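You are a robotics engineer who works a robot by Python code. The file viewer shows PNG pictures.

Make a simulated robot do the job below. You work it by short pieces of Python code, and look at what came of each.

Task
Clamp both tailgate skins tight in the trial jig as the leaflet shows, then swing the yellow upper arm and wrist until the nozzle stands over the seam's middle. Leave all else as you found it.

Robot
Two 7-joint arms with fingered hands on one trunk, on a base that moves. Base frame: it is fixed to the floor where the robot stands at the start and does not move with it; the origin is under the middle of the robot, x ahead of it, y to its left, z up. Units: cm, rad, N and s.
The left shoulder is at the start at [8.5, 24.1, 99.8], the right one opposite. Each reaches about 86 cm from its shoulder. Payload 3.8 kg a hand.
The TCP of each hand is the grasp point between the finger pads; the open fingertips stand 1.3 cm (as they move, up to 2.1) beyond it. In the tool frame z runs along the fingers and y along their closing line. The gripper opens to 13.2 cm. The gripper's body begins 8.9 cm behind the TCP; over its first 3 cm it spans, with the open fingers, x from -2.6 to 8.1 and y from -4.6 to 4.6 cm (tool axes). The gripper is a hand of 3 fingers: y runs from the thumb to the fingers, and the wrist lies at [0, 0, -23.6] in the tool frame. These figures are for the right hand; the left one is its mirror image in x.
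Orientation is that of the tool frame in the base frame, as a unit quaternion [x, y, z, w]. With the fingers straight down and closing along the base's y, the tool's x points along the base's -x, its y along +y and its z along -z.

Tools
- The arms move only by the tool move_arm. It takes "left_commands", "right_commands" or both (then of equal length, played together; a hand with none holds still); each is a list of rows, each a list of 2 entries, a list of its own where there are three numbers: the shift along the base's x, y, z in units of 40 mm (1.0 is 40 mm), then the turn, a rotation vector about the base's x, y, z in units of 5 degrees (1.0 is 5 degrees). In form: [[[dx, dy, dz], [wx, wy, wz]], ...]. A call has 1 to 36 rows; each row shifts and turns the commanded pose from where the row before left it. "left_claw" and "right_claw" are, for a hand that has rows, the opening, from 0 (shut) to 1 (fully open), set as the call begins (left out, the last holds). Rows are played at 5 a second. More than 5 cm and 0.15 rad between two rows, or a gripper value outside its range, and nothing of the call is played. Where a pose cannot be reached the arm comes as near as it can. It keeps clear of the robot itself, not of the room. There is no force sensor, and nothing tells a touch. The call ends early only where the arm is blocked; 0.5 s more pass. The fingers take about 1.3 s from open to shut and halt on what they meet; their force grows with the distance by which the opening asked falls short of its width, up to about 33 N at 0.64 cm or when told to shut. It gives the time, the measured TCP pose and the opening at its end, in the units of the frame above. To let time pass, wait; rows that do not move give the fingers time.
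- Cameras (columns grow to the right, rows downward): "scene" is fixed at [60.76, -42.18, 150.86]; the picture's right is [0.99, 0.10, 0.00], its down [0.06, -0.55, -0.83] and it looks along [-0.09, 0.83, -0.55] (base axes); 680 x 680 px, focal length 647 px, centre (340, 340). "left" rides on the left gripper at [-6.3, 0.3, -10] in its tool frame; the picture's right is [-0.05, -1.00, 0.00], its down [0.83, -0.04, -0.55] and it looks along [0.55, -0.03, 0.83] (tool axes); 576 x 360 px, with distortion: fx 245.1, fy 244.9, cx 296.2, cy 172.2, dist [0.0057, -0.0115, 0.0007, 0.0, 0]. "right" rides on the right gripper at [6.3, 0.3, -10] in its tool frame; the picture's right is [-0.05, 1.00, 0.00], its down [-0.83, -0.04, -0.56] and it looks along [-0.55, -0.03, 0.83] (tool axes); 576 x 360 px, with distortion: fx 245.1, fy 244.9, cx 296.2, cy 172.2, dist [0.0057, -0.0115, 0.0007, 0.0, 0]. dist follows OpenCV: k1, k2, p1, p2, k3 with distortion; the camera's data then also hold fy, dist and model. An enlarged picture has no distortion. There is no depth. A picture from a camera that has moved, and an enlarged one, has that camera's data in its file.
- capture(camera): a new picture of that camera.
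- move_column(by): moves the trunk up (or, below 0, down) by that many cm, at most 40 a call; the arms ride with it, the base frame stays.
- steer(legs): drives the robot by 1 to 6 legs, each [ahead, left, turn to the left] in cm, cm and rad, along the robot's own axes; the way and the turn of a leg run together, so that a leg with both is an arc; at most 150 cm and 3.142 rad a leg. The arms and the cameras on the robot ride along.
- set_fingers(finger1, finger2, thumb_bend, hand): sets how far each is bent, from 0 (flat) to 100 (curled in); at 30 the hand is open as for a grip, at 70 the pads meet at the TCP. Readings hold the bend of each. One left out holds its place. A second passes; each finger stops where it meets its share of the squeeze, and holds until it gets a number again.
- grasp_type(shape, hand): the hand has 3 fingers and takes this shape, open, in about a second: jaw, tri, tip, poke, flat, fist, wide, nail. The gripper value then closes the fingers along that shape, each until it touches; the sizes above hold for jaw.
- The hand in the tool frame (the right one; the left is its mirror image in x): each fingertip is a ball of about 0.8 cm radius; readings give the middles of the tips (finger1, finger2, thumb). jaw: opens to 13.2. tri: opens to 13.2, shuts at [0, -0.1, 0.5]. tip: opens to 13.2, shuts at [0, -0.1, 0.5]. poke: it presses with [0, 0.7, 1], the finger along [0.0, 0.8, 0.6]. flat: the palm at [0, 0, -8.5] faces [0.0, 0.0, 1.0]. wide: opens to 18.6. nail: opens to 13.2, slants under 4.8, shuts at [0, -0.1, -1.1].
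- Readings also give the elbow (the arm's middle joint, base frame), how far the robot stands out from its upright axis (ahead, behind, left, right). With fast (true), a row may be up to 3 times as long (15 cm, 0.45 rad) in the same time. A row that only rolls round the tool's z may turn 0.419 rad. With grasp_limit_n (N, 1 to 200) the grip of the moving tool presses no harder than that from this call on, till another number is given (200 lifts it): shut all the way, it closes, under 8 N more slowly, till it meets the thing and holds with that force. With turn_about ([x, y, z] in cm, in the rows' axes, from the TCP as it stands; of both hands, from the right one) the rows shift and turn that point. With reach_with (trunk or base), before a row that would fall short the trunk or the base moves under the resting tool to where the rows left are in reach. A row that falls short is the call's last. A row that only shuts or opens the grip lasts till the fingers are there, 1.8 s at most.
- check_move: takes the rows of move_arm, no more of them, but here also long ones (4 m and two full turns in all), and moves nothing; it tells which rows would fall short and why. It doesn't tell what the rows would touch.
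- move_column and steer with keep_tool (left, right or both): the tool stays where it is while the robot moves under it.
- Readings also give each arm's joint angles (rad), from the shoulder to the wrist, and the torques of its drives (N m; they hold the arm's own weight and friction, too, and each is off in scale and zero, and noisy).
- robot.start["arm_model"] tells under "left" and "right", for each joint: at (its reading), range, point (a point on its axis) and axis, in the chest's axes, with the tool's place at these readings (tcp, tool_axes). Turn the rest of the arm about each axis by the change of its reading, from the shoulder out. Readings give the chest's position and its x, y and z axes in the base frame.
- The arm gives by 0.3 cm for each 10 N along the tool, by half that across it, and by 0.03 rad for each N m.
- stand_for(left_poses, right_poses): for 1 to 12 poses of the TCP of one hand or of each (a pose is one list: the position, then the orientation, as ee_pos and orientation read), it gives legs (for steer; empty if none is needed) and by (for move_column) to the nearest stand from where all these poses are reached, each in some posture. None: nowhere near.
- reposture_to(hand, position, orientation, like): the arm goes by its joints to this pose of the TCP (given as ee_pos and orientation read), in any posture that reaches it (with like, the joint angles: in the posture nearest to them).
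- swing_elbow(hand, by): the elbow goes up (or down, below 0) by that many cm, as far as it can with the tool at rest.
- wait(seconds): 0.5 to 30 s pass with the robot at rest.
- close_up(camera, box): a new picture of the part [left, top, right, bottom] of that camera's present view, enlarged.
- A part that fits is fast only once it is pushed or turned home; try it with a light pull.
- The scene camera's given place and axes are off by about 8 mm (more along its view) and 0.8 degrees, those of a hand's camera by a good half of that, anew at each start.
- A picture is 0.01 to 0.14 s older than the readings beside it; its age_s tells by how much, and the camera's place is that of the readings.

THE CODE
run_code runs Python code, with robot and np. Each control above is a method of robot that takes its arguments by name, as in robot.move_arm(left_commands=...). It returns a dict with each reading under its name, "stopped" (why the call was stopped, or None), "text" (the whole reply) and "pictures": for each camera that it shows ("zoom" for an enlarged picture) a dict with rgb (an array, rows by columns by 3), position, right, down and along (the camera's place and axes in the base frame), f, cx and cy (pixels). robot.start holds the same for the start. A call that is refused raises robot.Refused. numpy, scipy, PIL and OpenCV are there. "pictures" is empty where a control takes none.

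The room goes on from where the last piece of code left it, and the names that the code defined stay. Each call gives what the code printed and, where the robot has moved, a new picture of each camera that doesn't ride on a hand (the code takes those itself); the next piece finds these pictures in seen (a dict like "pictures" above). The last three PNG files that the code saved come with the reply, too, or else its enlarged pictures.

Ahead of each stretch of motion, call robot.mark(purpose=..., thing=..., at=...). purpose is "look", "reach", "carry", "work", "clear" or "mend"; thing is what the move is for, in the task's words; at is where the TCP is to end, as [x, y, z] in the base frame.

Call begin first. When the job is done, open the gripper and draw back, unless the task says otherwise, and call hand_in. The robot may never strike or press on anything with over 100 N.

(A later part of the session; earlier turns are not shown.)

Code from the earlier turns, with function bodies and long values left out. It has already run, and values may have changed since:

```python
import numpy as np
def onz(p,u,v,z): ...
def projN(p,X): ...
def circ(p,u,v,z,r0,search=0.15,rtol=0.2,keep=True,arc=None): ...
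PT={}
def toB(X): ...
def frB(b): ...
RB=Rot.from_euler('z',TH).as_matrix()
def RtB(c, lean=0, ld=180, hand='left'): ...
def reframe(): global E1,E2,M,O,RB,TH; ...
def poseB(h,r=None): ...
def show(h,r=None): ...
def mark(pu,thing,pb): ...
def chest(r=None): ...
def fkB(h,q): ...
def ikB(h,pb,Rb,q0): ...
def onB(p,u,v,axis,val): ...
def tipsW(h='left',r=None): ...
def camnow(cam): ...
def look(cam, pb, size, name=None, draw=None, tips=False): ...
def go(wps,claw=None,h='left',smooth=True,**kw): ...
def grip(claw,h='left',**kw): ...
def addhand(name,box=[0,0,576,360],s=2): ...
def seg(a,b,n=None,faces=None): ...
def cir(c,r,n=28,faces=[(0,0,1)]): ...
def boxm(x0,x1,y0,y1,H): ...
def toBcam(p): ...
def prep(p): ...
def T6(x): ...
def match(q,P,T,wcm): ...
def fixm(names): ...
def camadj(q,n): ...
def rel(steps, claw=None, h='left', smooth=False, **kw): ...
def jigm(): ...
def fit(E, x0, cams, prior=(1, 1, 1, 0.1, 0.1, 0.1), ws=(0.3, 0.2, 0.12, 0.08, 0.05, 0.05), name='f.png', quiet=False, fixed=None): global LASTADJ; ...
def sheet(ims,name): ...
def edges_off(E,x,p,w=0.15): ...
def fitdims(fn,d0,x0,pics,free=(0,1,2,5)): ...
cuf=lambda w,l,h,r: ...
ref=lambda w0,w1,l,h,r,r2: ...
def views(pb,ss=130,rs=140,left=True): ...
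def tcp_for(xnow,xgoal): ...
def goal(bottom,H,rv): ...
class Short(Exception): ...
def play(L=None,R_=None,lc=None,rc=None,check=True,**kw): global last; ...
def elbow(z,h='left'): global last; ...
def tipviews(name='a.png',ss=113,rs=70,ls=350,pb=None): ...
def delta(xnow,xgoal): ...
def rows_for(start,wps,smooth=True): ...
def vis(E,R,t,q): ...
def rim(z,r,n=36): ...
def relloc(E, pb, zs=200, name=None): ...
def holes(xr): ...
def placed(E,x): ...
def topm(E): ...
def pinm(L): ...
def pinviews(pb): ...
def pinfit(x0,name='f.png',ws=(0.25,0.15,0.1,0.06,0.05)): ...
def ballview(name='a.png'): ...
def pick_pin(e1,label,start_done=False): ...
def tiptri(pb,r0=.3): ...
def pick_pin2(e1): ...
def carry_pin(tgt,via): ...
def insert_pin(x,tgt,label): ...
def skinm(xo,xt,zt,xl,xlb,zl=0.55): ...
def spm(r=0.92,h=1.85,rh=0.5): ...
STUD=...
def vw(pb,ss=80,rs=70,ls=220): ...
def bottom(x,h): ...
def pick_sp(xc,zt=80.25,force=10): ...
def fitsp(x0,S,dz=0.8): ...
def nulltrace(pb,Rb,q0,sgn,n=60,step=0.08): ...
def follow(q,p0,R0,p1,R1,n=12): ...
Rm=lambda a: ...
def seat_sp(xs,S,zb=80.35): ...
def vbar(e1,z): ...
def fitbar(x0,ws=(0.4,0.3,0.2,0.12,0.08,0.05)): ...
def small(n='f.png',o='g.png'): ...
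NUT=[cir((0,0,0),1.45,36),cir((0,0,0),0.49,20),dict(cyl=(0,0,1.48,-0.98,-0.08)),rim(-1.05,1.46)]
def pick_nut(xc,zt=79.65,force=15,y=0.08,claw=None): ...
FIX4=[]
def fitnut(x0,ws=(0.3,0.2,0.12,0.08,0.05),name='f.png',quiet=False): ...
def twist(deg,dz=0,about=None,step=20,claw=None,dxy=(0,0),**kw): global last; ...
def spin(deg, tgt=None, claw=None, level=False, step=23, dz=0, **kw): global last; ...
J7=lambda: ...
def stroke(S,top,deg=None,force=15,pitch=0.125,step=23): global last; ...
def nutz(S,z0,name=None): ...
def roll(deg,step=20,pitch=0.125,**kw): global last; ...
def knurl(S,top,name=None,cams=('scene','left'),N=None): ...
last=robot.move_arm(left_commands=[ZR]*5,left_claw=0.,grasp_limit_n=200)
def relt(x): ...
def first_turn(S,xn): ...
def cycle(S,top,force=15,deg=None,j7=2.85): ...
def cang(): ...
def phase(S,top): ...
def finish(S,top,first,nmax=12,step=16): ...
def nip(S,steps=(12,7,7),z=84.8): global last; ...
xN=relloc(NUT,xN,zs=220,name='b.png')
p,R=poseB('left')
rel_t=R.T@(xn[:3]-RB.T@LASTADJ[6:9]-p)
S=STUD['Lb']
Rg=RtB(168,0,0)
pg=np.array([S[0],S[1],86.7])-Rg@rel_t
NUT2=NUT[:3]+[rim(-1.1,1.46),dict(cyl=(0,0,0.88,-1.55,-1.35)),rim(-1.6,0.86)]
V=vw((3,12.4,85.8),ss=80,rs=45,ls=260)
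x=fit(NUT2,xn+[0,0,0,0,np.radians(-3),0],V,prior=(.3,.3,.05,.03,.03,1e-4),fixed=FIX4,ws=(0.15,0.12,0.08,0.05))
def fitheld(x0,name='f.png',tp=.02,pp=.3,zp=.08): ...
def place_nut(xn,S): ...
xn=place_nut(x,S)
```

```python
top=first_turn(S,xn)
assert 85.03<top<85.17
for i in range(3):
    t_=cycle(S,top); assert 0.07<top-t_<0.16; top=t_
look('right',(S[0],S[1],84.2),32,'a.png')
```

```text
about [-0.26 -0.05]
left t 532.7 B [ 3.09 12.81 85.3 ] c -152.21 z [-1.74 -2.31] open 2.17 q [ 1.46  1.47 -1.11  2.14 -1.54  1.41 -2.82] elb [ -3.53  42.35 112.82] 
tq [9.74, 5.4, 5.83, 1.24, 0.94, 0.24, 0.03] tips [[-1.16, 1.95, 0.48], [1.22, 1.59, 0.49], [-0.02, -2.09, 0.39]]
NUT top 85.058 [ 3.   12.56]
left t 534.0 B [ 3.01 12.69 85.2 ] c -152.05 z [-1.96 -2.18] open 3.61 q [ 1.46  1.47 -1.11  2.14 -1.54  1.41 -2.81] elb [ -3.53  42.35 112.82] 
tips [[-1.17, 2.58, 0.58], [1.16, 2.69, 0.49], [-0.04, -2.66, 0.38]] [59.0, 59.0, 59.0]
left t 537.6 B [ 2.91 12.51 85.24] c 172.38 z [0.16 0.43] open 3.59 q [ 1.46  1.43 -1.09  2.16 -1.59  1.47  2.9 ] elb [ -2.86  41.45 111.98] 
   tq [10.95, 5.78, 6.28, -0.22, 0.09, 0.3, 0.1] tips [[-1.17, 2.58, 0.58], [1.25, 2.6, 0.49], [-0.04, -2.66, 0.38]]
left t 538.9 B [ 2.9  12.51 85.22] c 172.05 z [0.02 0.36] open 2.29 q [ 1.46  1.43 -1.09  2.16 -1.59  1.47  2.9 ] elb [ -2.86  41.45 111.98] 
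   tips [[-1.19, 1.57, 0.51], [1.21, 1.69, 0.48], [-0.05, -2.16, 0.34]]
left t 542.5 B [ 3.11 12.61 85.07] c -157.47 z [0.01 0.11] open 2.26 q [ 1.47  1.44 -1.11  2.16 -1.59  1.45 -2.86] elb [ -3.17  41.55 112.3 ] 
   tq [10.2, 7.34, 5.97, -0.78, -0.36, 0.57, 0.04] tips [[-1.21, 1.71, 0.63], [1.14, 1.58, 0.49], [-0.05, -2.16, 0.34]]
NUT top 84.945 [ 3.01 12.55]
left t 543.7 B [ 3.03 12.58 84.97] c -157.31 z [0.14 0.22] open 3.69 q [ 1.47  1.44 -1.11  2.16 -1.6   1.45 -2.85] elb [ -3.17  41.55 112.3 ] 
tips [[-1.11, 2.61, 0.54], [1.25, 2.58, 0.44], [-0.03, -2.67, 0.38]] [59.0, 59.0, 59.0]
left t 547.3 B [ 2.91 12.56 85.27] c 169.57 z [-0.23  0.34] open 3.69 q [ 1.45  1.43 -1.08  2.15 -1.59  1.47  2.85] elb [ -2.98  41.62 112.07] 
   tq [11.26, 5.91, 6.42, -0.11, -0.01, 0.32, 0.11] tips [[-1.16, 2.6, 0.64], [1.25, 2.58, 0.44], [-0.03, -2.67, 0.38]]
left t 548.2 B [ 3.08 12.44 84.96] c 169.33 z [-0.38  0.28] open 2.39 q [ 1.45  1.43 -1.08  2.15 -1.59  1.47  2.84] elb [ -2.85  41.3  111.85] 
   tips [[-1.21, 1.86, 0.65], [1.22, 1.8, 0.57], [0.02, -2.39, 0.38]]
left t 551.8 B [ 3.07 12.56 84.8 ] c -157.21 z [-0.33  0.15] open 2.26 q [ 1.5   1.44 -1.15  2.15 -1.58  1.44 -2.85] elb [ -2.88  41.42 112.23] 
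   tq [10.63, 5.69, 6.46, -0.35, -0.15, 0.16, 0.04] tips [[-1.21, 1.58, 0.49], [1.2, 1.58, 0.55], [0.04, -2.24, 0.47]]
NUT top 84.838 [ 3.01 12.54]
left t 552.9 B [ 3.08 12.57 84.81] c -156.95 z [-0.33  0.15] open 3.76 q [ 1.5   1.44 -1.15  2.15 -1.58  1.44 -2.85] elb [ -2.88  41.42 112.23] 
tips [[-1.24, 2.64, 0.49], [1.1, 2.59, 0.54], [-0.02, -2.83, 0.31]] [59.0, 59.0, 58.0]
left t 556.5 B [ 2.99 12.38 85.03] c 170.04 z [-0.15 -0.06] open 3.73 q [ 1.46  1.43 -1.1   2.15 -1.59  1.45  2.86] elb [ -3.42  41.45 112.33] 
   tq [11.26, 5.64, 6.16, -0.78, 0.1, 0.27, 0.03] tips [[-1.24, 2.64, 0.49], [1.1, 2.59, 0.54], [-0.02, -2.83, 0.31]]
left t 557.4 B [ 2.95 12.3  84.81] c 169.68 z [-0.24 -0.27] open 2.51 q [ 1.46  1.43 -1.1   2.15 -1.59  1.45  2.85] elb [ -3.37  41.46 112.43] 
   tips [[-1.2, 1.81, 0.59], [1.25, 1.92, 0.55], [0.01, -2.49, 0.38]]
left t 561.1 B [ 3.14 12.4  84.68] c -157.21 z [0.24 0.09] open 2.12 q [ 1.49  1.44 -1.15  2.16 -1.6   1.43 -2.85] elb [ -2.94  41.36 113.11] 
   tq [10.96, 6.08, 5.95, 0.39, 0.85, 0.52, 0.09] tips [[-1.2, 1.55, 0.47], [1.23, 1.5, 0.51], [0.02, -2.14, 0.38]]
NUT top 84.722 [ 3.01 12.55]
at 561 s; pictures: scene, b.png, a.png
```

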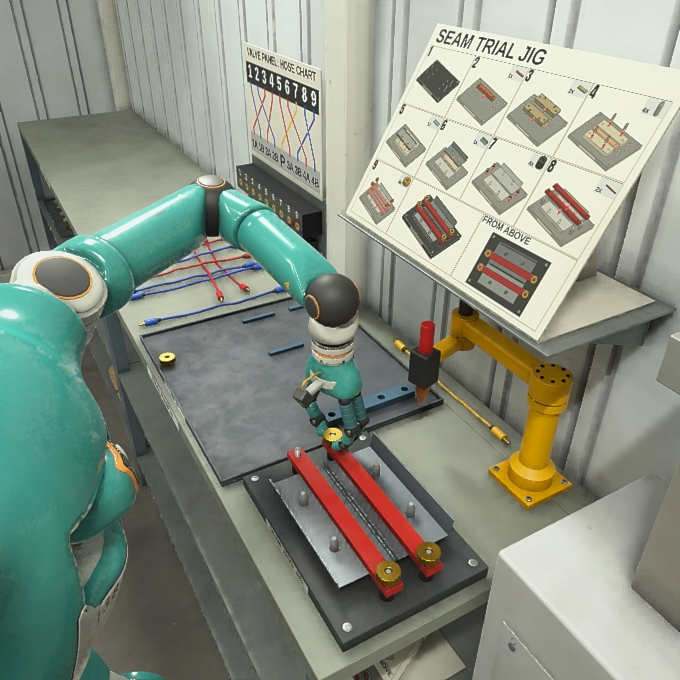

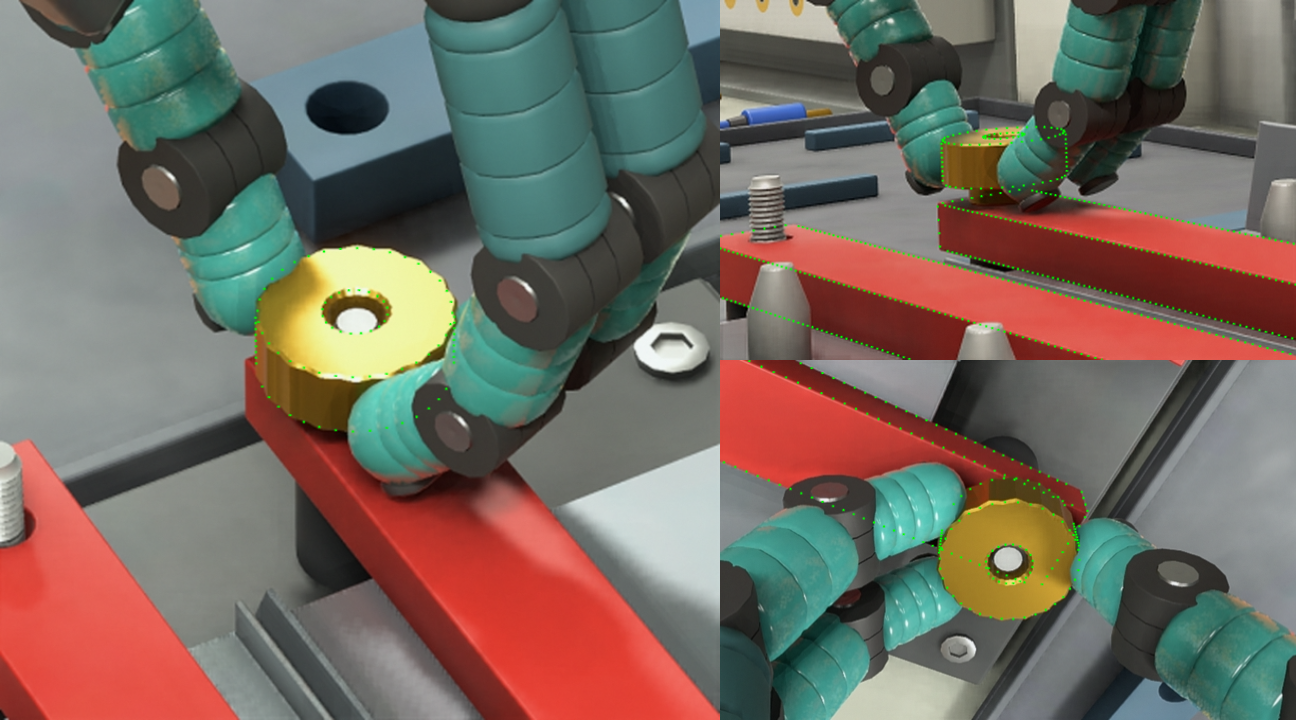

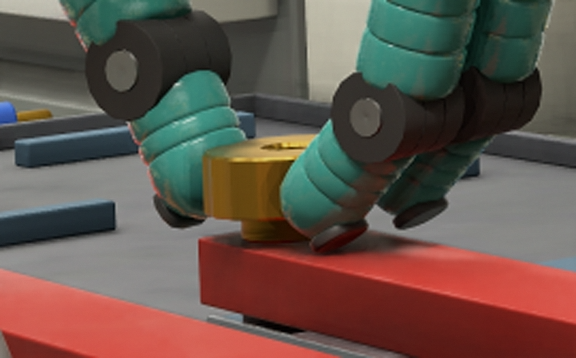

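```python
def finish(S,top,first):
    cycle(S,top,force=200,deg=-first)
    ph=phase(S,84.7); c=cang(); lag=0; pk=0
    for i in range(14):
        tq=last['left_joint torques'][6]; pk=min(pk,tq)
        step=38 if tq>0.025 else (18 if tq>-0.2 else 9)
        if J7()<-2.9+np.radians(step): print('wrist at its end'); break
        roll(-step,step=8); p2=phase(S,84.7); c2=cang(); dc=(c2-c+180)%360-180
        dn=p2-ph; dn=dn-20*np.ceil((dn-(dc-3))/20-1); dn=dn if dn<2.5 else dn-20
        dn=dc+((p2-ph-dc+4)%20-4); lag+=dn-dc
        print('   >>> hand %.1f nut %.1f lag %.1f tq7 %.2f'%(dc,dn,lag,last['left_joint torques'][6])); ph,c=p2,c2
        if lag>15 or (pk<-0.25 and last['left_joint torques'][6]>pk+0.03): break
    return lag
lag=finish(S,top+0.03,110)
look('left',(S[0],S[1],84.2),240,'c.png')
```

```text
left t 562.2 B [ 2.96 12.4  84.75] c -157.06 z [0.13 0.1 ] open 3.78 q [ 1.49  1.44 -1.15  2.16 -1.6   1.43 -2.85] elb [ -2.94  41.36 113.11] 
tips [[-1.17, 2.58, 0.49], [1.32, 2.61, 0.48], [0.11, -2.89, 0.34]] [59.0, 59.0, 58.0]
left t 565.8 B [ 3.08 12.41 84.9 ] c 169.32 z [-0.04 -0.11] open 3.81 q [ 1.46  1.43 -1.11  2.15 -1.6   1.45  2.84] elb [ -3.06  41.44 111.98] 
   tq [10.77, 6.15, 6.32, -0.43, 0.1, 0.31, 0.1] tips [[-1.18, 2.71, 0.48], [1.32, 2.61, 0.48], [0.11, -2.89, 0.34]]
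left t 566.6 B [ 3.04 12.59 84.76] c 168.99 z [0. 0.] open 2.44 q [ 1.46  1.44 -1.11  2.15 -1.6   1.44  2.83] elb [ -3.35  41.75 112.68] 
   tips [[-1.23, 2.0, 0.52], [1.21, 1.95, 0.51], [0.01, -2.23, 0.41]]
left t 568.3 B [ 3.12 12.34 84.72] c 58.96 z [0.06 0.25] open 2.23 q [ 1.48  1.44 -1.13  2.15 -1.59  1.44  0.92] elb [ -2.9   41.29 112.4 ] 
   tq [10.17, 7.89, 6.01, 0.66, 0.47, 1.17, 0.03] tips [[-1.23, 1.76, 0.55], [1.23, 1.73, 0.35], [0.04, -1.87, 0.31]]
NUT top 84.697 [ 3.02 12.52]
left t 570.0 B [ 3.03 12.19 84.55] c 20.84 z [0.14 0.21] open 2.23 q [ 1.47  1.43 -1.11  2.16 -1.6   1.45  0.26] elb [ -3.06  41.37 112.18] 
   tq [10.17, 8.69, 5.96, -0.64, 0.05, 1.31, 0.01] tips [[-1.23, 1.76, 0.55], [1.23, 1.73, 0.35], [0.04, -1.87, 0.31]]
   >>> hand -38.1 nut -37.5 lag 0.6 tq7 0.01
left t 571.1 B [ 2.9  12.42 84.77] c 2.90 z [-0.03 -0.11] open 2.24 q [ 1.48  1.44 -1.13  2.16 -1.59  1.43 -0.06] elb [ -3.45  41.58 112.73] 
   tq [10.99, 9.52, 6.61, -1.39, -0.24, 1.71, 0.04] tips [[-1.23, 1.76, 0.55], [1.23, 1.73, 0.35], [-0.02, -1.86, 0.3]]
   >>> hand -17.9 nut -17.7 lag 0.9 tq7 0.04
left t 572.5 B [ 2.96 12.38 84.62] c -34.67 z [0. 0.] open 2.24 q [ 1.47  1.44 -1.12  2.16 -1.6   1.44 -0.71] elb [ -3.06  41.68 112.23] 
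   tq [11.07, 8.31, 6.74, -1.38, -0.86, 0.66, -0.08] tips [[-1.23, 1.76, 0.55], [1.23, 1.73, 0.35], [-0.02, -1.86, 0.3]]
   >>> hand -37.6 nut -36.9 lag 1.5 tq7 -0.08
left t 573.6 B [ 2.84 12.51 84.82] c -52.63 z [ 0.   -0.16] open 2.23 q [ 1.48  1.45 -1.14  2.16 -1.59  1.43 -1.03] elb [ -3.18  41.69 112.35] 
   tq [11.13, 7.57, 6.5, -1.47, -0.57, 1.16, -0.16] tips [[-1.23, 1.76, 0.55], [1.23, 1.73, 0.35], [-0.02, -1.86, 0.3]]
   >>> hand -18.0 nut -16.1 lag 3.4 tq7 -0.16
left t 574.7 B [ 2.84 12.6  84.59] c -70.33 z [0.02 0.16] open 2.23 q [ 1.48  1.44 -1.13  2.16 -1.6   1.43 -1.33] elb [ -3.49  41.62 112.47] 
   tq [11.45, 7.46, 7.22, -0.92, -0.73, 0.4, -0.29] tips [[-1.23, 1.76, 0.55], [1.19, 1.6, 0.45], [-0.02, -1.86, 0.3]]
   >>> hand -17.7 nut -13.8 lag 7.3 tq7 -0.29
left t 575.5 B [ 2.84 12.65 84.6 ] c -79.11 z [-0.06  0.1 ] open 2.23 q [ 1.48  1.44 -1.13  2.16 -1.6   1.44 -1.49] elb [ -3.49  41.62 112.47] 
   tq [11.88, 6.54, 7.62, -0.59, -0.58, -0.07, -0.36] tips [[-1.17, 1.91, 0.51], [1.19, 1.6, 0.45], [-0.02, -1.86, 0.3]]
   >>> hand -8.8 nut -5.8 lag 10.3 tq7 -0.36
left t 576.4 B [ 2.91 12.78 84.67] c -88.70 z [0.15 0.21] open 2.16 q [ 1.47  1.45 -1.13  2.16 -1.6   1.44 -1.66] elb [ -3.16  41.57 112.49] 
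   tq [13.0, 4.84, 8.71, -1.09, -0.82, -1.54, -0.15] tips [[-1.17, 1.91, 0.51], [1.24, 1.37, 0.4], [-0.02, -1.86, 0.3]]
   >>> hand -9.6 nut -2.9 lag 17.0 tq7 -0.15
at 576 s; pictures: scene, b.png, c.png
```

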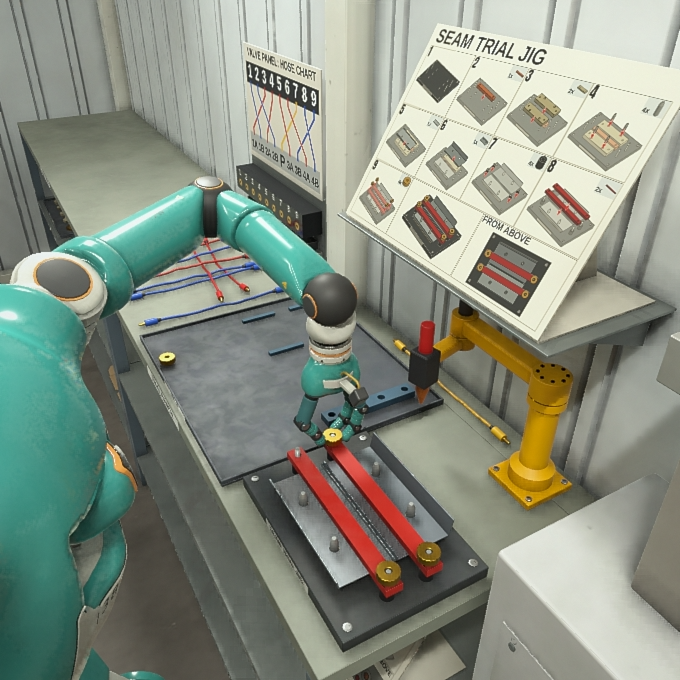

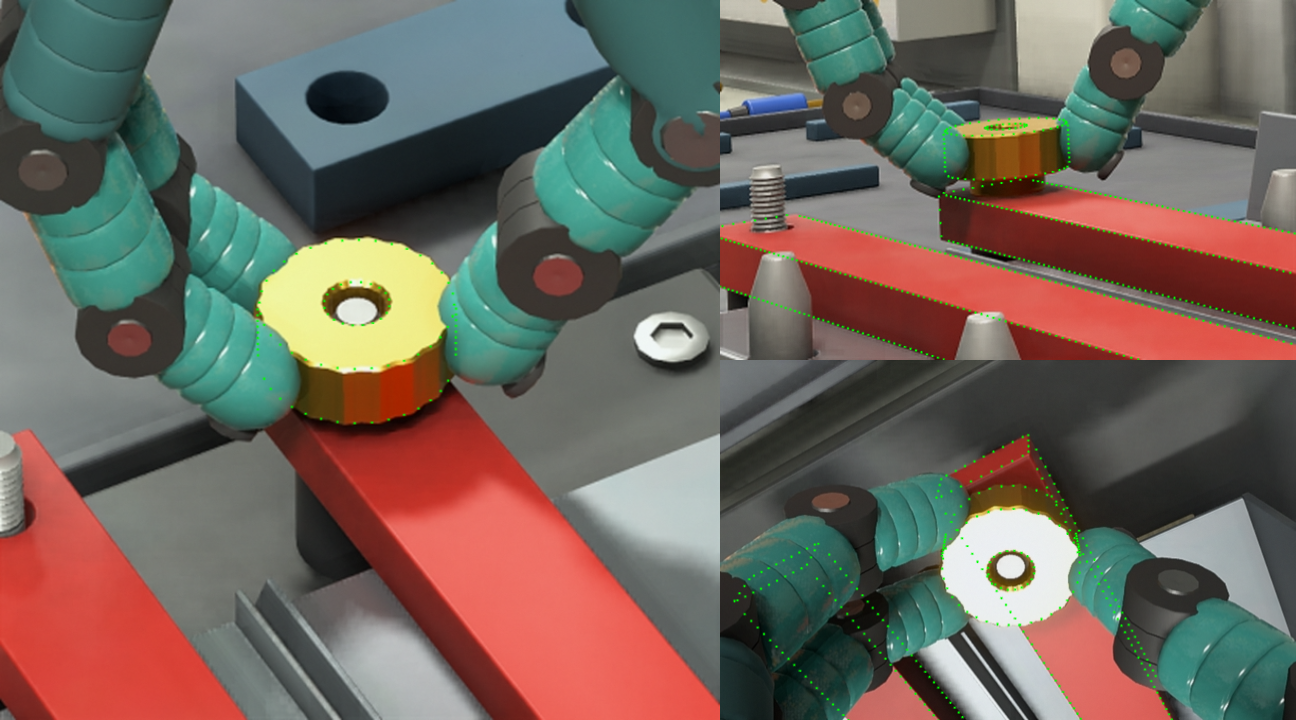

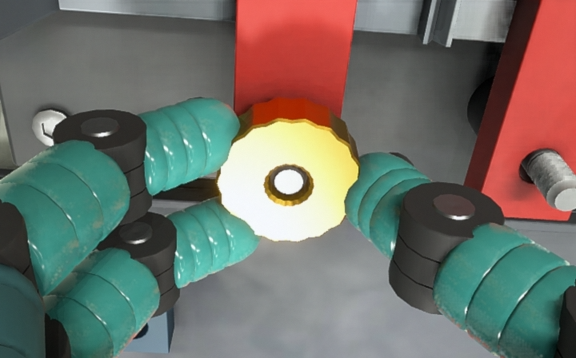

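```python
grip(3.5/13.2); print('phase',phase(S,84.68))
nip(S,steps=(13,6),z=84.66)
mark('clear','nut',poseB('left')[0])
grip(3.65/13.2); print('phase',phase(S,84.68))
xN=toB(PT['nutB']); p=look('scene',xN,50); uv,r=circ(p,*projN(p,frB(xN)),80.1,0.51,search=0.3,keep=False,rtol=0.08); print(toB(onz(p,*uv,80.1)),r,xN)
look('scene',xN,50,'a.png',draw=[(e1,e2,79.4) for e1 in (-13.5,-14) for e2 in (50,55)])
```

```text
left t 577.6 B [ 3.09 12.59 84.83] c -89.06 z [ 0.31 -0.09] open 3.7 q [ 1.48  1.44 -1.13  2.16 -1.6   1.44 -1.66] elb [ -3.35  41.48 112.28] 
tips [[-1.24, 2.5, 0.5], [1.21, 2.6, 0.48], [-0.02, -2.69, 0.42]] [60.0, 59.0, 59.0]
phase 2.7
left t 579.3 B [ 2.96 12.37 84.42] c -88.85 z [0.51 0.02] open 2.21 q [ 1.47  1.44 -1.13  2.17 -1.61  1.43 -1.65] elb [ -3.34  41.41 112.34] 
    [11.17, 6.16, 6.4, -0.33, -0.04, 0.42, 0.05] [[-1.26, 1.74, 0.47], [1.24, 1.84, 0.59], [0.02, -1.84, 0.33]]
left t 580.4 B [ 2.95 12.53 84.64] c -101.60 z [ 0.45 -0.19] open 1.91 q [ 1.46  1.44 -1.12  2.17 -1.61  1.43 -1.87] elb [ -3.27  41.73 112.54] 
   tq [12.68, 6.31, 7.24, -0.77, -0.7, 0.27, -0.18] tips [[-1.32, 1.43, 0.39], [1.22, 1.28, 0.43], [0.03, -1.62, 0.17]]
   >>> hand -12.7 nut -1.3 tq7 -0.18
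left t 581.5 B [ 2.91 12.75 84.54] c -107.36 z [ 0.58 -0.28] open 1.9 q [ 1.51  1.46 -1.16  2.18 -1.6   1.42 -1.97] elb [ -3.22  41.61 112.79] 
   tq [12.46, 4.98, 7.89, 0.3, -0.06, -0.61, -0.28] tips [[-1.2, 1.48, 0.36], [1.22, 1.28, 0.43], [0.03, -1.62, 0.17]]
   >>> hand -5.8 nut 0.0 tq7 -0.28
left t 582.7 B [ 2.86 12.54 84.69] c -107.86 z [ 0.51 -0.07] open 3.76 q [ 1.51  1.46 -1.16  2.18 -1.59  1.42 -1.98] elb [ -3.22  41.61 112.79] 
tips [[-1.17, 2.65, 0.56], [1.21, 2.7, 0.47], [0.01, -2.74, 0.37]] [59.0, 58.0, 59.0]
phase 2.0
[-11.54  52.44  80.1 ] 0.5148802074249005 [-11.57  52.45  80.1 ]
at 583 s; pictures: scene, a.png
```

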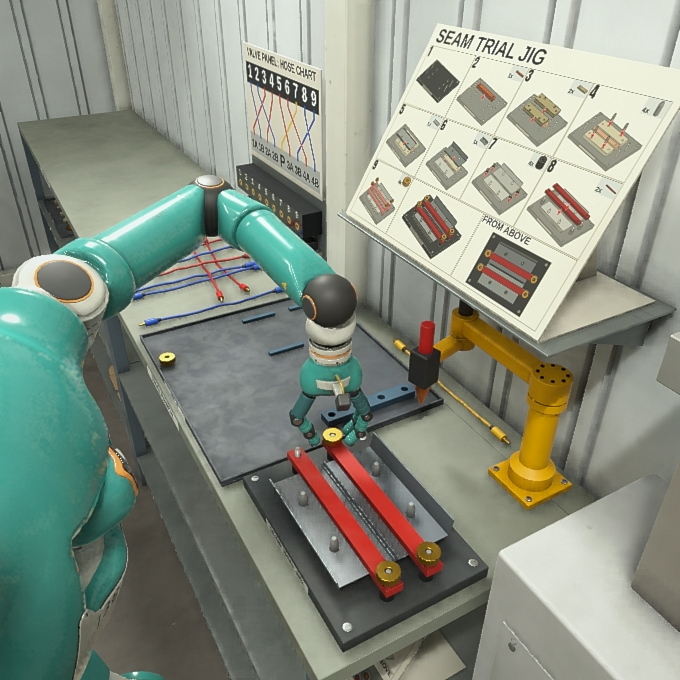

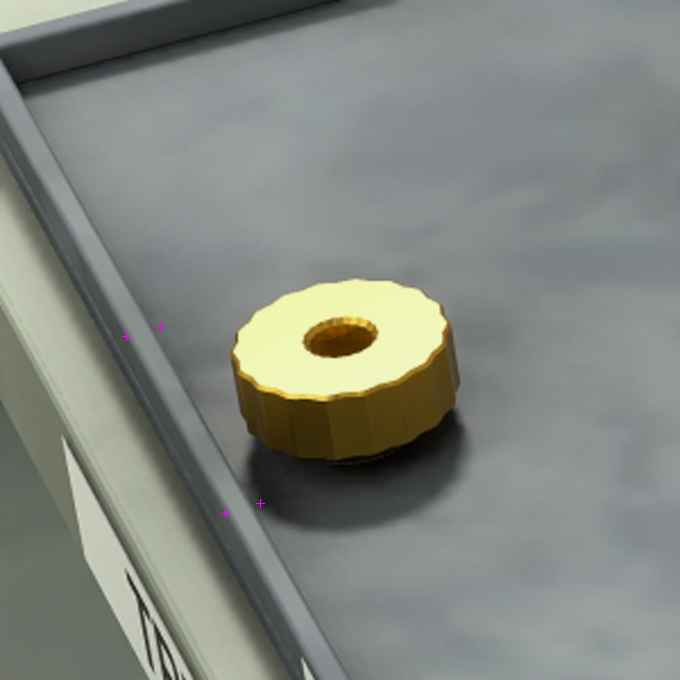

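```python
RN=RtB(-10,0.7,260)
mark('clear','nut',(3,14,87))
go([((2.9,12.6,86.5),None,1.0),((3,18,87),RtB(-95,0,0),2.4,0.14)])
mark('reach','nut',(xN[0],xN[1],81.5))
go([((1.8,34,86),RtB(-55,0,0),3.2,0.14),((-8,49,83.3),RtB(-15,0.5,260),3.0,0.14),((xN[0]+0.3,xN[1]-0.3,82),RN,2.0),((xN[0],xN[1],81.5),RN,0.5)])
xN=relloc(NUT,xN,zs=220,name='b.png'); print(xN)
assert np.linalg.norm(xN[:2]-[-11.55,52.45])<0.35
xn=pick_nut(xN); p,R=poseB('left'); rel_t=R.T@(xn[:3]-RB.T@LASTADJ[6:9]-p)
```

```text
left t 584.5 B [ 2.95 17.92 86.98] c -94.95 z [-0.41 -0.2 ] open 3.63 q [ 1.47  1.66 -1.11  2.21 -1.49  1.39 -1.91] elb [ -7.1   45.58 115.54] 
left t 588.7 B [-11.54  52.61  81.59] c -10.20 z [-0.04  0.51] open 3.63 q [ 1.18  2.5  -1.86  2.15 -1.21  0.6  -1.72] elb [-29.2   50.09 129.17] 
[-11.52  52.49  80.1 ]
left t 590.3 B [-11.45  52.29  80.02] c -10.31 z [-0.04  0.51] open 3.63 q [ 1.16  2.46 -1.88  2.15 -1.24  0.55 -1.68] elb [-27.8   49.91 128.64] 
tipsB [array([-9.82, 54.69, 79.48]), array([-12.18,  55.07,  79.45]), array([-11.95,  49.6 ,  79.63])]
left t 591.4 B [-11.44  52.28  80.03] c -10.31 z [-0.04  0.51] open 2.24 q [ 1.16  2.46 -1.88  2.15 -1.24  0.55 -1.68] elb [-27.8   49.91 128.64] 
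tips [[-1.22, 1.91, 0.51], [1.23, 2.03, 0.49], [-0.02, -2.02, 0.47]] [63.0, 63.0, 63.0]
tipsB [array([-9.9 , 53.95, 79.53]), array([-12.29,  54.5 ,  79.56]), array([-11.78,  50.3 ,  79.54])]
pos [-11.555, 52.316, 80.093] rot deg [2.23 1.61 0.  ] rcam [ 0.  0. -0.] [ 0. -0.  0.] lcam [-0.05 -0.02 -0.04] [-0.01  0.01  0.01] n 111 inl 0.70
in tool [ 0.07  0.01 -0.11]
at 591 s; pictures: scene, b.png, a.png
```

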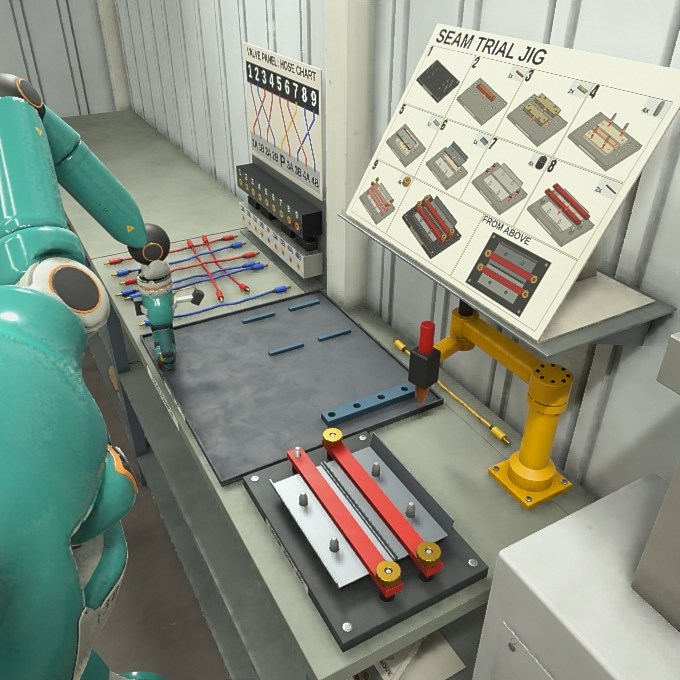

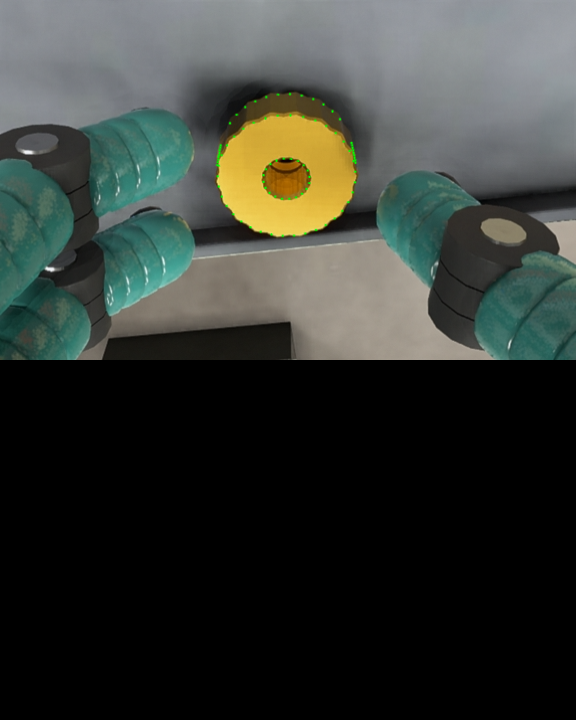

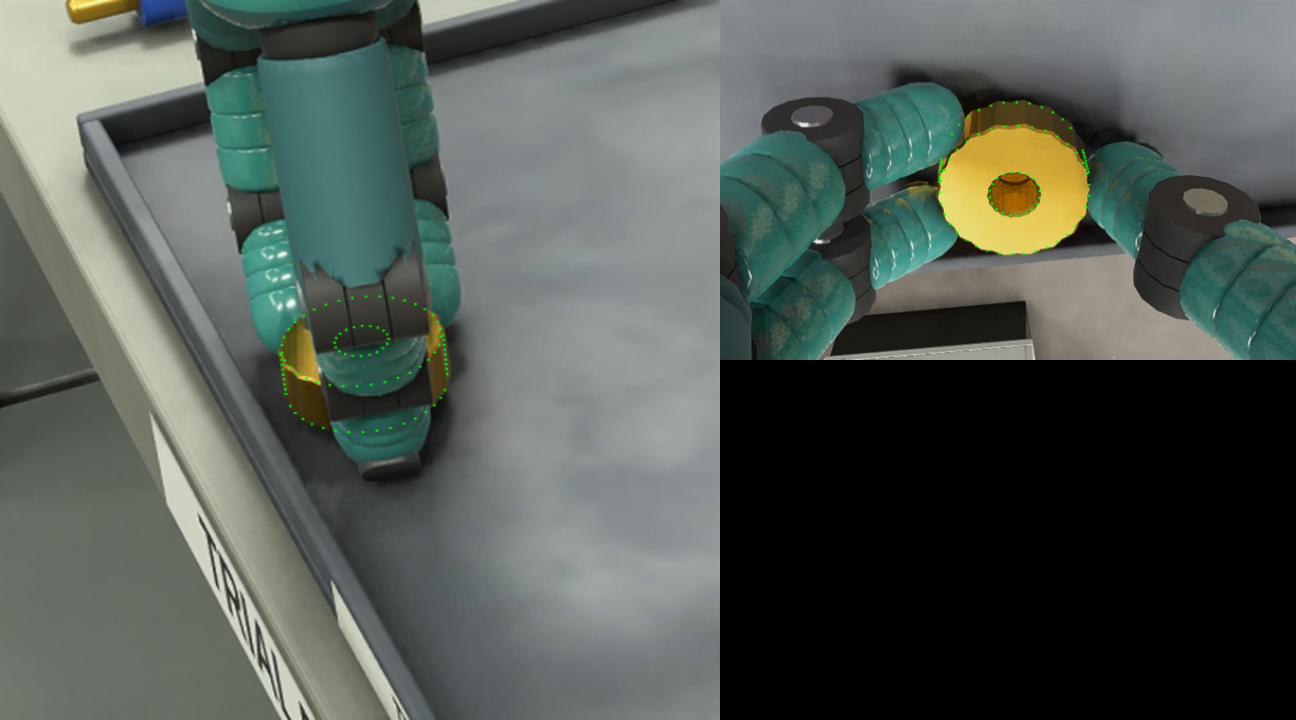

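```python
S=STUD['Lf']; Rg=RtB(157,0,0); pg=np.array([S[0],S[1],86.7])-Rg@rel_t
mark('carry','nut',pg)
go([(p+[0.05,0,0.9],None,0.45),(p+[1,-0.7,2.6],None,1.0),((-5,47,84.5),RtB(15,0,0),2.6,0.14),((1.8,34,86),RtB(70,0,0),3.0,0.14),((1,20,87.4),RtB(135,0,0),3.0,0.14),(pg+[0.4,0.7,0.4],Rg,2.0,0.14),(pg,Rg,0.4)])
p,R=poseB('left'); xn=fitheld(np.r_[p+R@rel_t,0,0,0],tp=.03,zp=.1); print(bottom(xn,1.6))
look('right',(S[0],S[1],85),32,'b.png')
```

```text
left t 598.8 B [-3.11 12.59 86.65] c 157.04 z [-0.06 -0.1 ] open 2.27 q [ 1.27  1.41 -0.81  2.37 -1.59  1.59  2.81] elb [ -3.92  42.65 109.79] 
pos [-3.183, 12.306, 86.622] rot deg [ 1.08 -3.03 -0.  ] rcam [-0.01 -0.02 -0.04] [-0.11 -0.01 -0.  ] lcam [-0.   -0.08  0.02] [-0.04 -0.07  0.  ] n 383 inl 0.84
[-3.1  12.34 85.02]
at 599 s; pictures: scene, f.png, b.png
```

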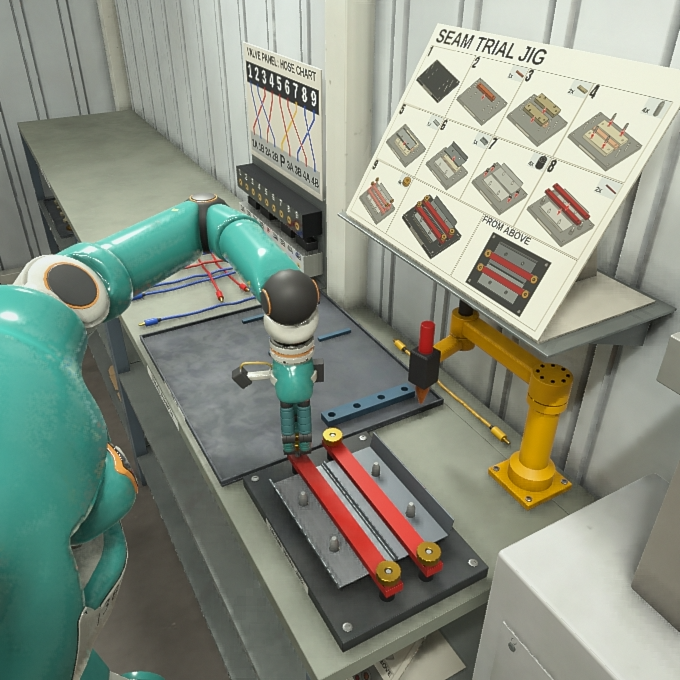

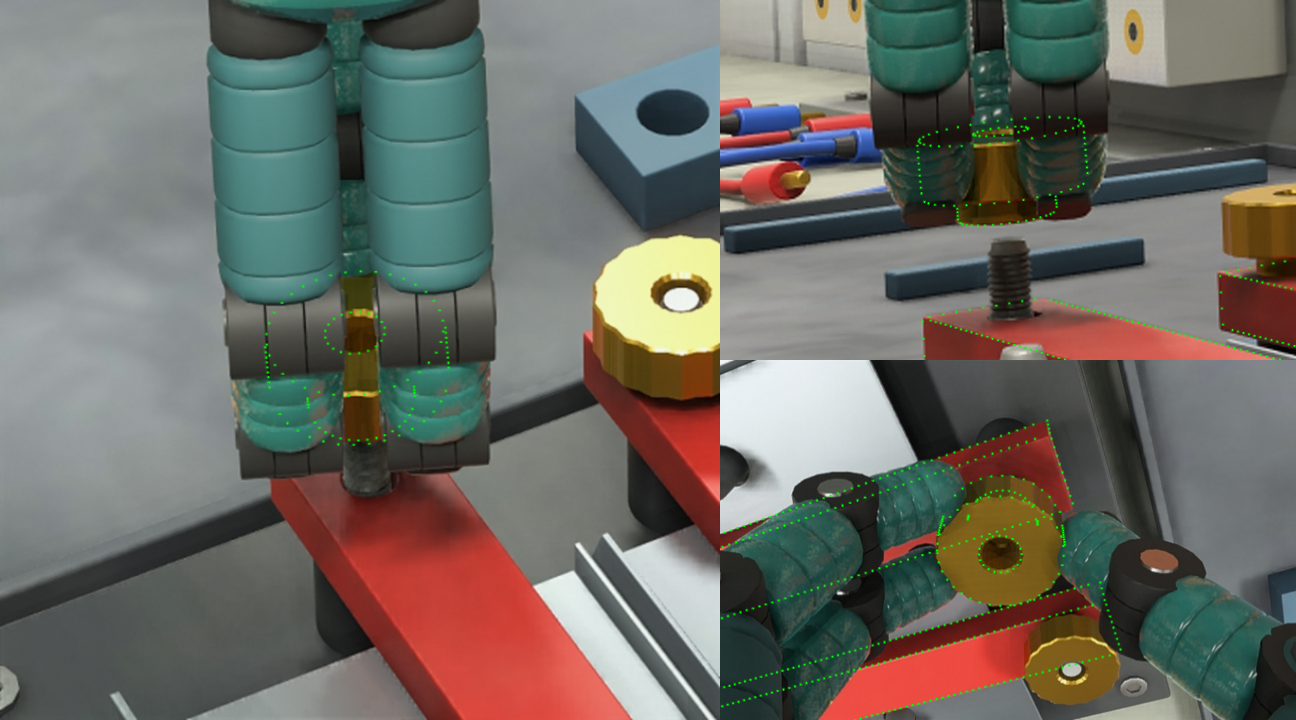

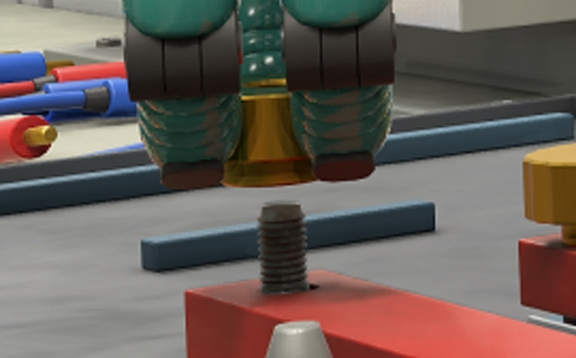

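```python
xn[3:5]=np.radians([0.4,-1.2])
_fh=fitheld
def fitheld(x0,name='f.png',tp=.006,pp=.3,zp=.08): return _fh(x0,name,tp,pp,zp)
xn=place_nut(xn,S)
look('right',(S[0],S[1],84.6),32,'a.png')
```

```text
left t 599.5 B [-3.02 12.72 86.43] c 157.04 z [-0.01 -0.26] open 2.24 q [ 1.26  1.42 -0.82  2.37 -1.6   1.58  2.81] elb [ -4.02  42.84 109.63] 
pos [-2.961, 12.488, 86.373] rot deg [ 0.7  -1.53  0.  ] rcam [-0.02 -0.02 -0.05] [-0.09 -0.02 -0.  ] lcam [-0.06  0.03  0.11] [ 0.01 -0.09 -0.04] n 389 inl 0.86
bottom [-2.92 12.51 84.77]
left t 601.4 B [-3.   12.68 85.22] c 157.04 z [-0.01 -0.26] open 2.24 q [ 1.24  1.41 -0.83  2.37 -1.64  1.57  2.81] elb [ -4.    42.63 108.98] 
dtq [-0.94  0.08 -0.8   0.57  0.5   0.4   0.03]
pos [-3.013, 12.499, 85.218] rot deg [-0.45 -1.05  0.  ] rcam [-0.02 -0.01 -0.07] [-0.05  0.01 -0.02] lcam [-0.03 -0.01  0.01] [-0.02 -0.04  0.02] n 417 inl 0.84
at 601 s; pictures: scene, f.png, a.png
```

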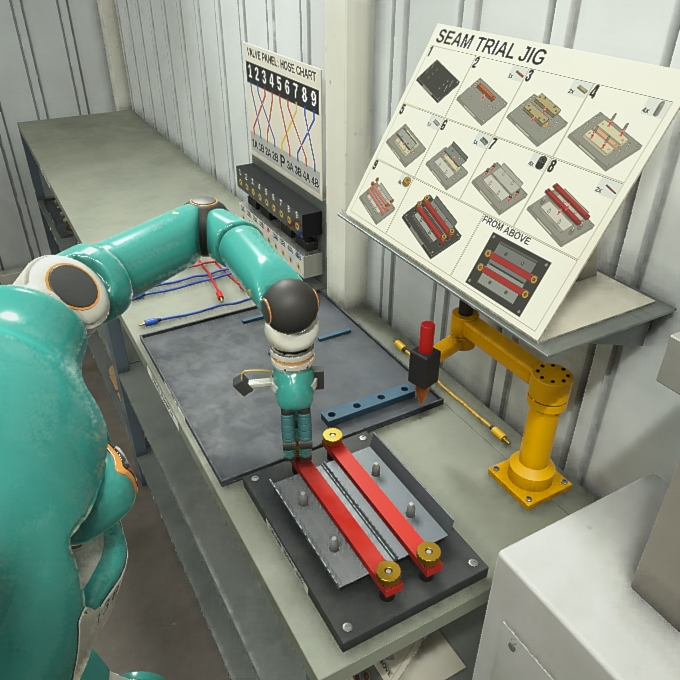

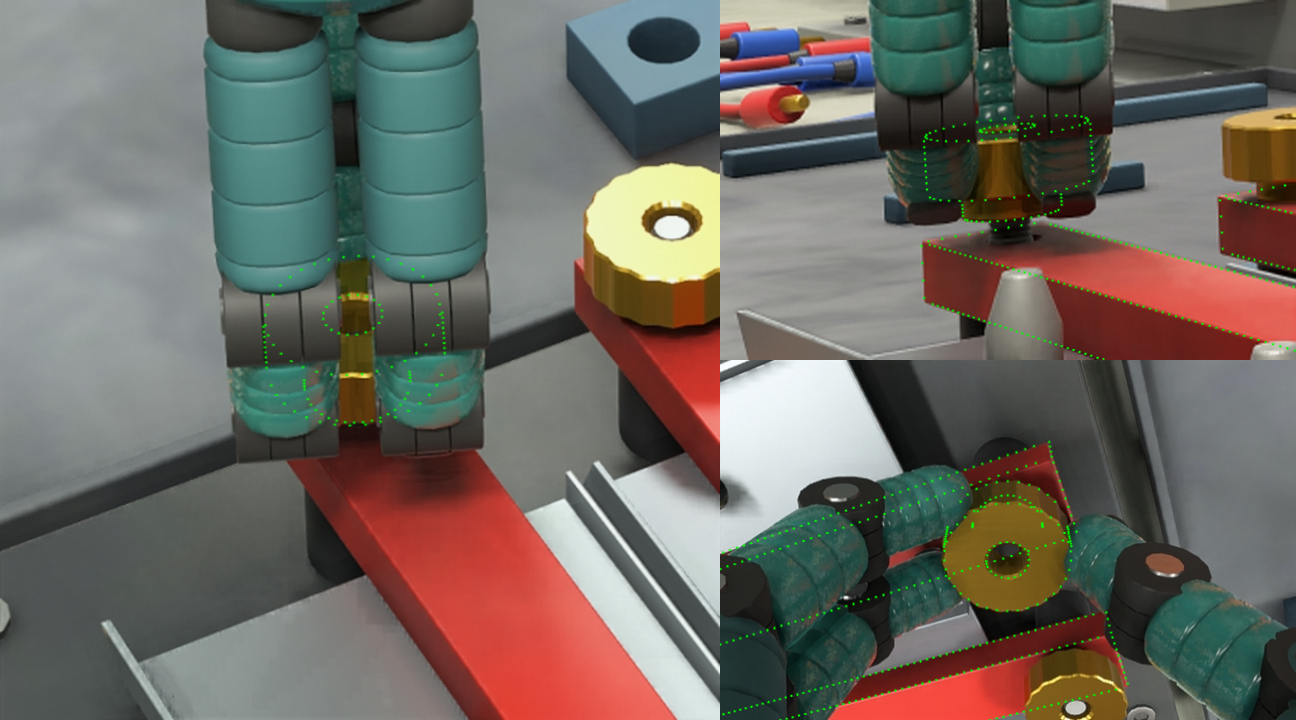

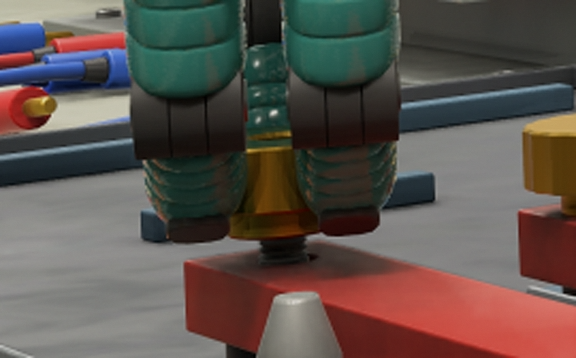

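```python
top=first_turn(S,xn)
assert 85.0<top<85.17
for i in range(3):
    t_=cycle(S,top+0.03); assert 0.07<top-t_<0.16; top=t_
look('right',(S[0],S[1],84.2),32,'a.png')
```

```text
about [ 0.03 -0.18]
left t 605.5 B [-3.14 12.74 85.02] c -165.15 z [ 0.13 -0.6 ] open 2.28 q [ 1.32  1.44 -0.94  2.38 -1.63  1.5  -2.81] elb [ -4.05  42.93 110.6 ] 
tq [7.59, 6.76, 4.05, -0.3, -0.14, 0.36, 0.02] tips [[-1.21, 1.79, 0.41], [1.17, 1.73, 0.49], [0.03, -1.88, 0.43]]
NUT top 85.038 [-3.01 12.56]
left t 606.6 B [-3.08 12.61 84.84] c -165.26 z [-0.27 -0.19] open 3.62 q [ 1.32  1.44 -0.95  2.37 -1.63  1.5  -2.81] elb [ -4.18  42.68 110.49] 
tips [[-1.3, 2.62, 0.51], [1.21, 2.59, 0.41], [-0.06, -2.71, 0.39]] [59.0, 59.0, 59.0]
left t 610.3 B [-3.11 12.67 85.34] c 159.57 z [ 0.1  -0.05] open 3.64 q [ 1.24  1.4  -0.84  2.37 -1.64  1.57  2.85] elb [ -3.92  42.93 109.26] 
   tq [9.78, 6.8, 5.25, -0.1, -0.05, 0.25, 0.04] tips [[-1.3, 2.62, 0.51], [1.21, 2.59, 0.41], [-0.06, -2.71, 0.39]]
left t 611.2 B [-2.97 12.44 85.26] c 159.23 z [ 0.1  -0.05] open 2.29 q [ 1.24  1.4  -0.84  2.36 -1.64  1.57  2.85] elb [ -3.64  42.28 108.82] 
   tips [[-1.27, 1.91, 0.66], [1.17, 1.8, 0.6], [0.02, -2.22, 0.33]]
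left t 614.9 B [-2.96 12.54 84.98] c -167.52 z [ 0.32 -0.18] open 2.07 q [ 1.33  1.44 -0.95  2.37 -1.63  1.51 -2.85] elb [ -3.66  42.36 110.47] 
   tq [9.53, 5.06, 5.98, -0.6, -0.12, -0.92, 0.04] tips [[-1.23, 1.8, 0.48], [1.21, 1.71, 0.52], [0.02, -1.99, 0.44]]
NUT top 84.920 [-3.02 12.56]
left t 616.1 B [-2.94 12.45 85.02] c -167.31 z [ 0.18 -0.27] open 3.67 q [ 1.33  1.43 -0.95  2.37 -1.64  1.51 -2.85] elb [ -3.81  42.22 110.59] 
tips [[-1.11, 2.61, 0.49], [1.17, 2.42, 0.57], [-0.01, -2.77, 0.48]] [59.0, 60.0, 59.0]
left t 619.9 B [-3.08 12.45 85.05] c 159.45 z [ 0.36 -0.06] open 3.68 q [ 1.25  1.39 -0.85  2.36 -1.65  1.57  2.86] elb [ -3.83  42.14 108.65] 
   tq [9.92, 6.26, 5.38, -0.04, -0.06, 0.29, 0.11] tips [[-1.11, 2.61, 0.49], [1.12, 2.59, 0.56], [-0.03, -2.69, 0.46]]
left t 621.2 B [-3.08 12.45 85.03] c 159.34 z [ 0.36 -0.06] open 2.22 q [ 1.25  1.39 -0.85  2.36 -1.65  1.57  2.86] elb [ -3.83  42.14 108.65] 
   tips [[-1.19, 1.67, 0.44], [1.22, 1.48, 0.47], [0.08, -2.28, 0.45]]
left t 624.9 B [-2.82 12.53 85.1 ] c -168.13 z [0.36 0.05] open 2.05 q [ 1.32  1.42 -0.95  2.36 -1.64  1.52 -2.86] elb [ -3.89  42.35 110.15] 
   tq [10.12, 5.92, 5.39, -0.21, 0.08, 0.34, 0.06] tips [[-1.27, 1.65, 0.56], [1.22, 1.48, 0.47], [0.08, -2.28, 0.45]]
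NUT top 84.830 [-3.03 12.5 ]
left t 626.0 B [-2.82 12.55 85.09] c -168.03 z [0.38 0.16] open 3.58 q [ 1.32  1.42 -0.95  2.36 -1.64  1.52 -2.85] elb [ -3.89  42.35 110.15] 
tips [[-1.15, 2.62, 0.63], [1.18, 2.58, 0.58], [-0.01, -2.83, 0.39]] [59.0, 59.0, 59.0]
left t 629.6 B [-3.17 12.28 84.84] c 159.00 z [-0.14  0.46] open 3.57 q [ 1.26  1.38 -0.85  2.37 -1.64  1.59  2.86] elb [ -3.67  41.8  108.62] 
   tq [9.36, 7.15, 5.6, 0.15, -0.04, 0.17, 0.05] tips [[-1.15, 2.71, 0.56], [1.18, 2.58, 0.58], [-0.01, -2.83, 0.39]]
left t 630.5 B [-2.99 12.38 84.91] c 158.77 z [-0.2   0.36] open 2.01 q [ 1.25  1.39 -0.85  2.36 -1.64  1.58  2.84] elb [ -3.64  42.18 108.77] 
   tips [[-1.21, 1.86, 0.58], [1.18, 1.77, 0.53], [0.07, -2.27, 0.55]]
left t 634.1 B [-2.97 12.55 84.92] c -168.65 z [-0.58  0.  ] open 2.2 q [ 1.32  1.43 -0.95  2.36 -1.63  1.51 -2.88] elb [ -3.7   42.09 110.26] 
   tq [10.27, 8.09, 6.6, -0.79, -0.61, 0.53, 0.05] tips [[-1.24, 1.72, 0.48], [1.27, 1.73, 0.46], [-0.02, -2.13, 0.39]]
NUT top 84.711 [-3.02 12.56]
at 634 s; pictures: scene, b.png, a.png
```

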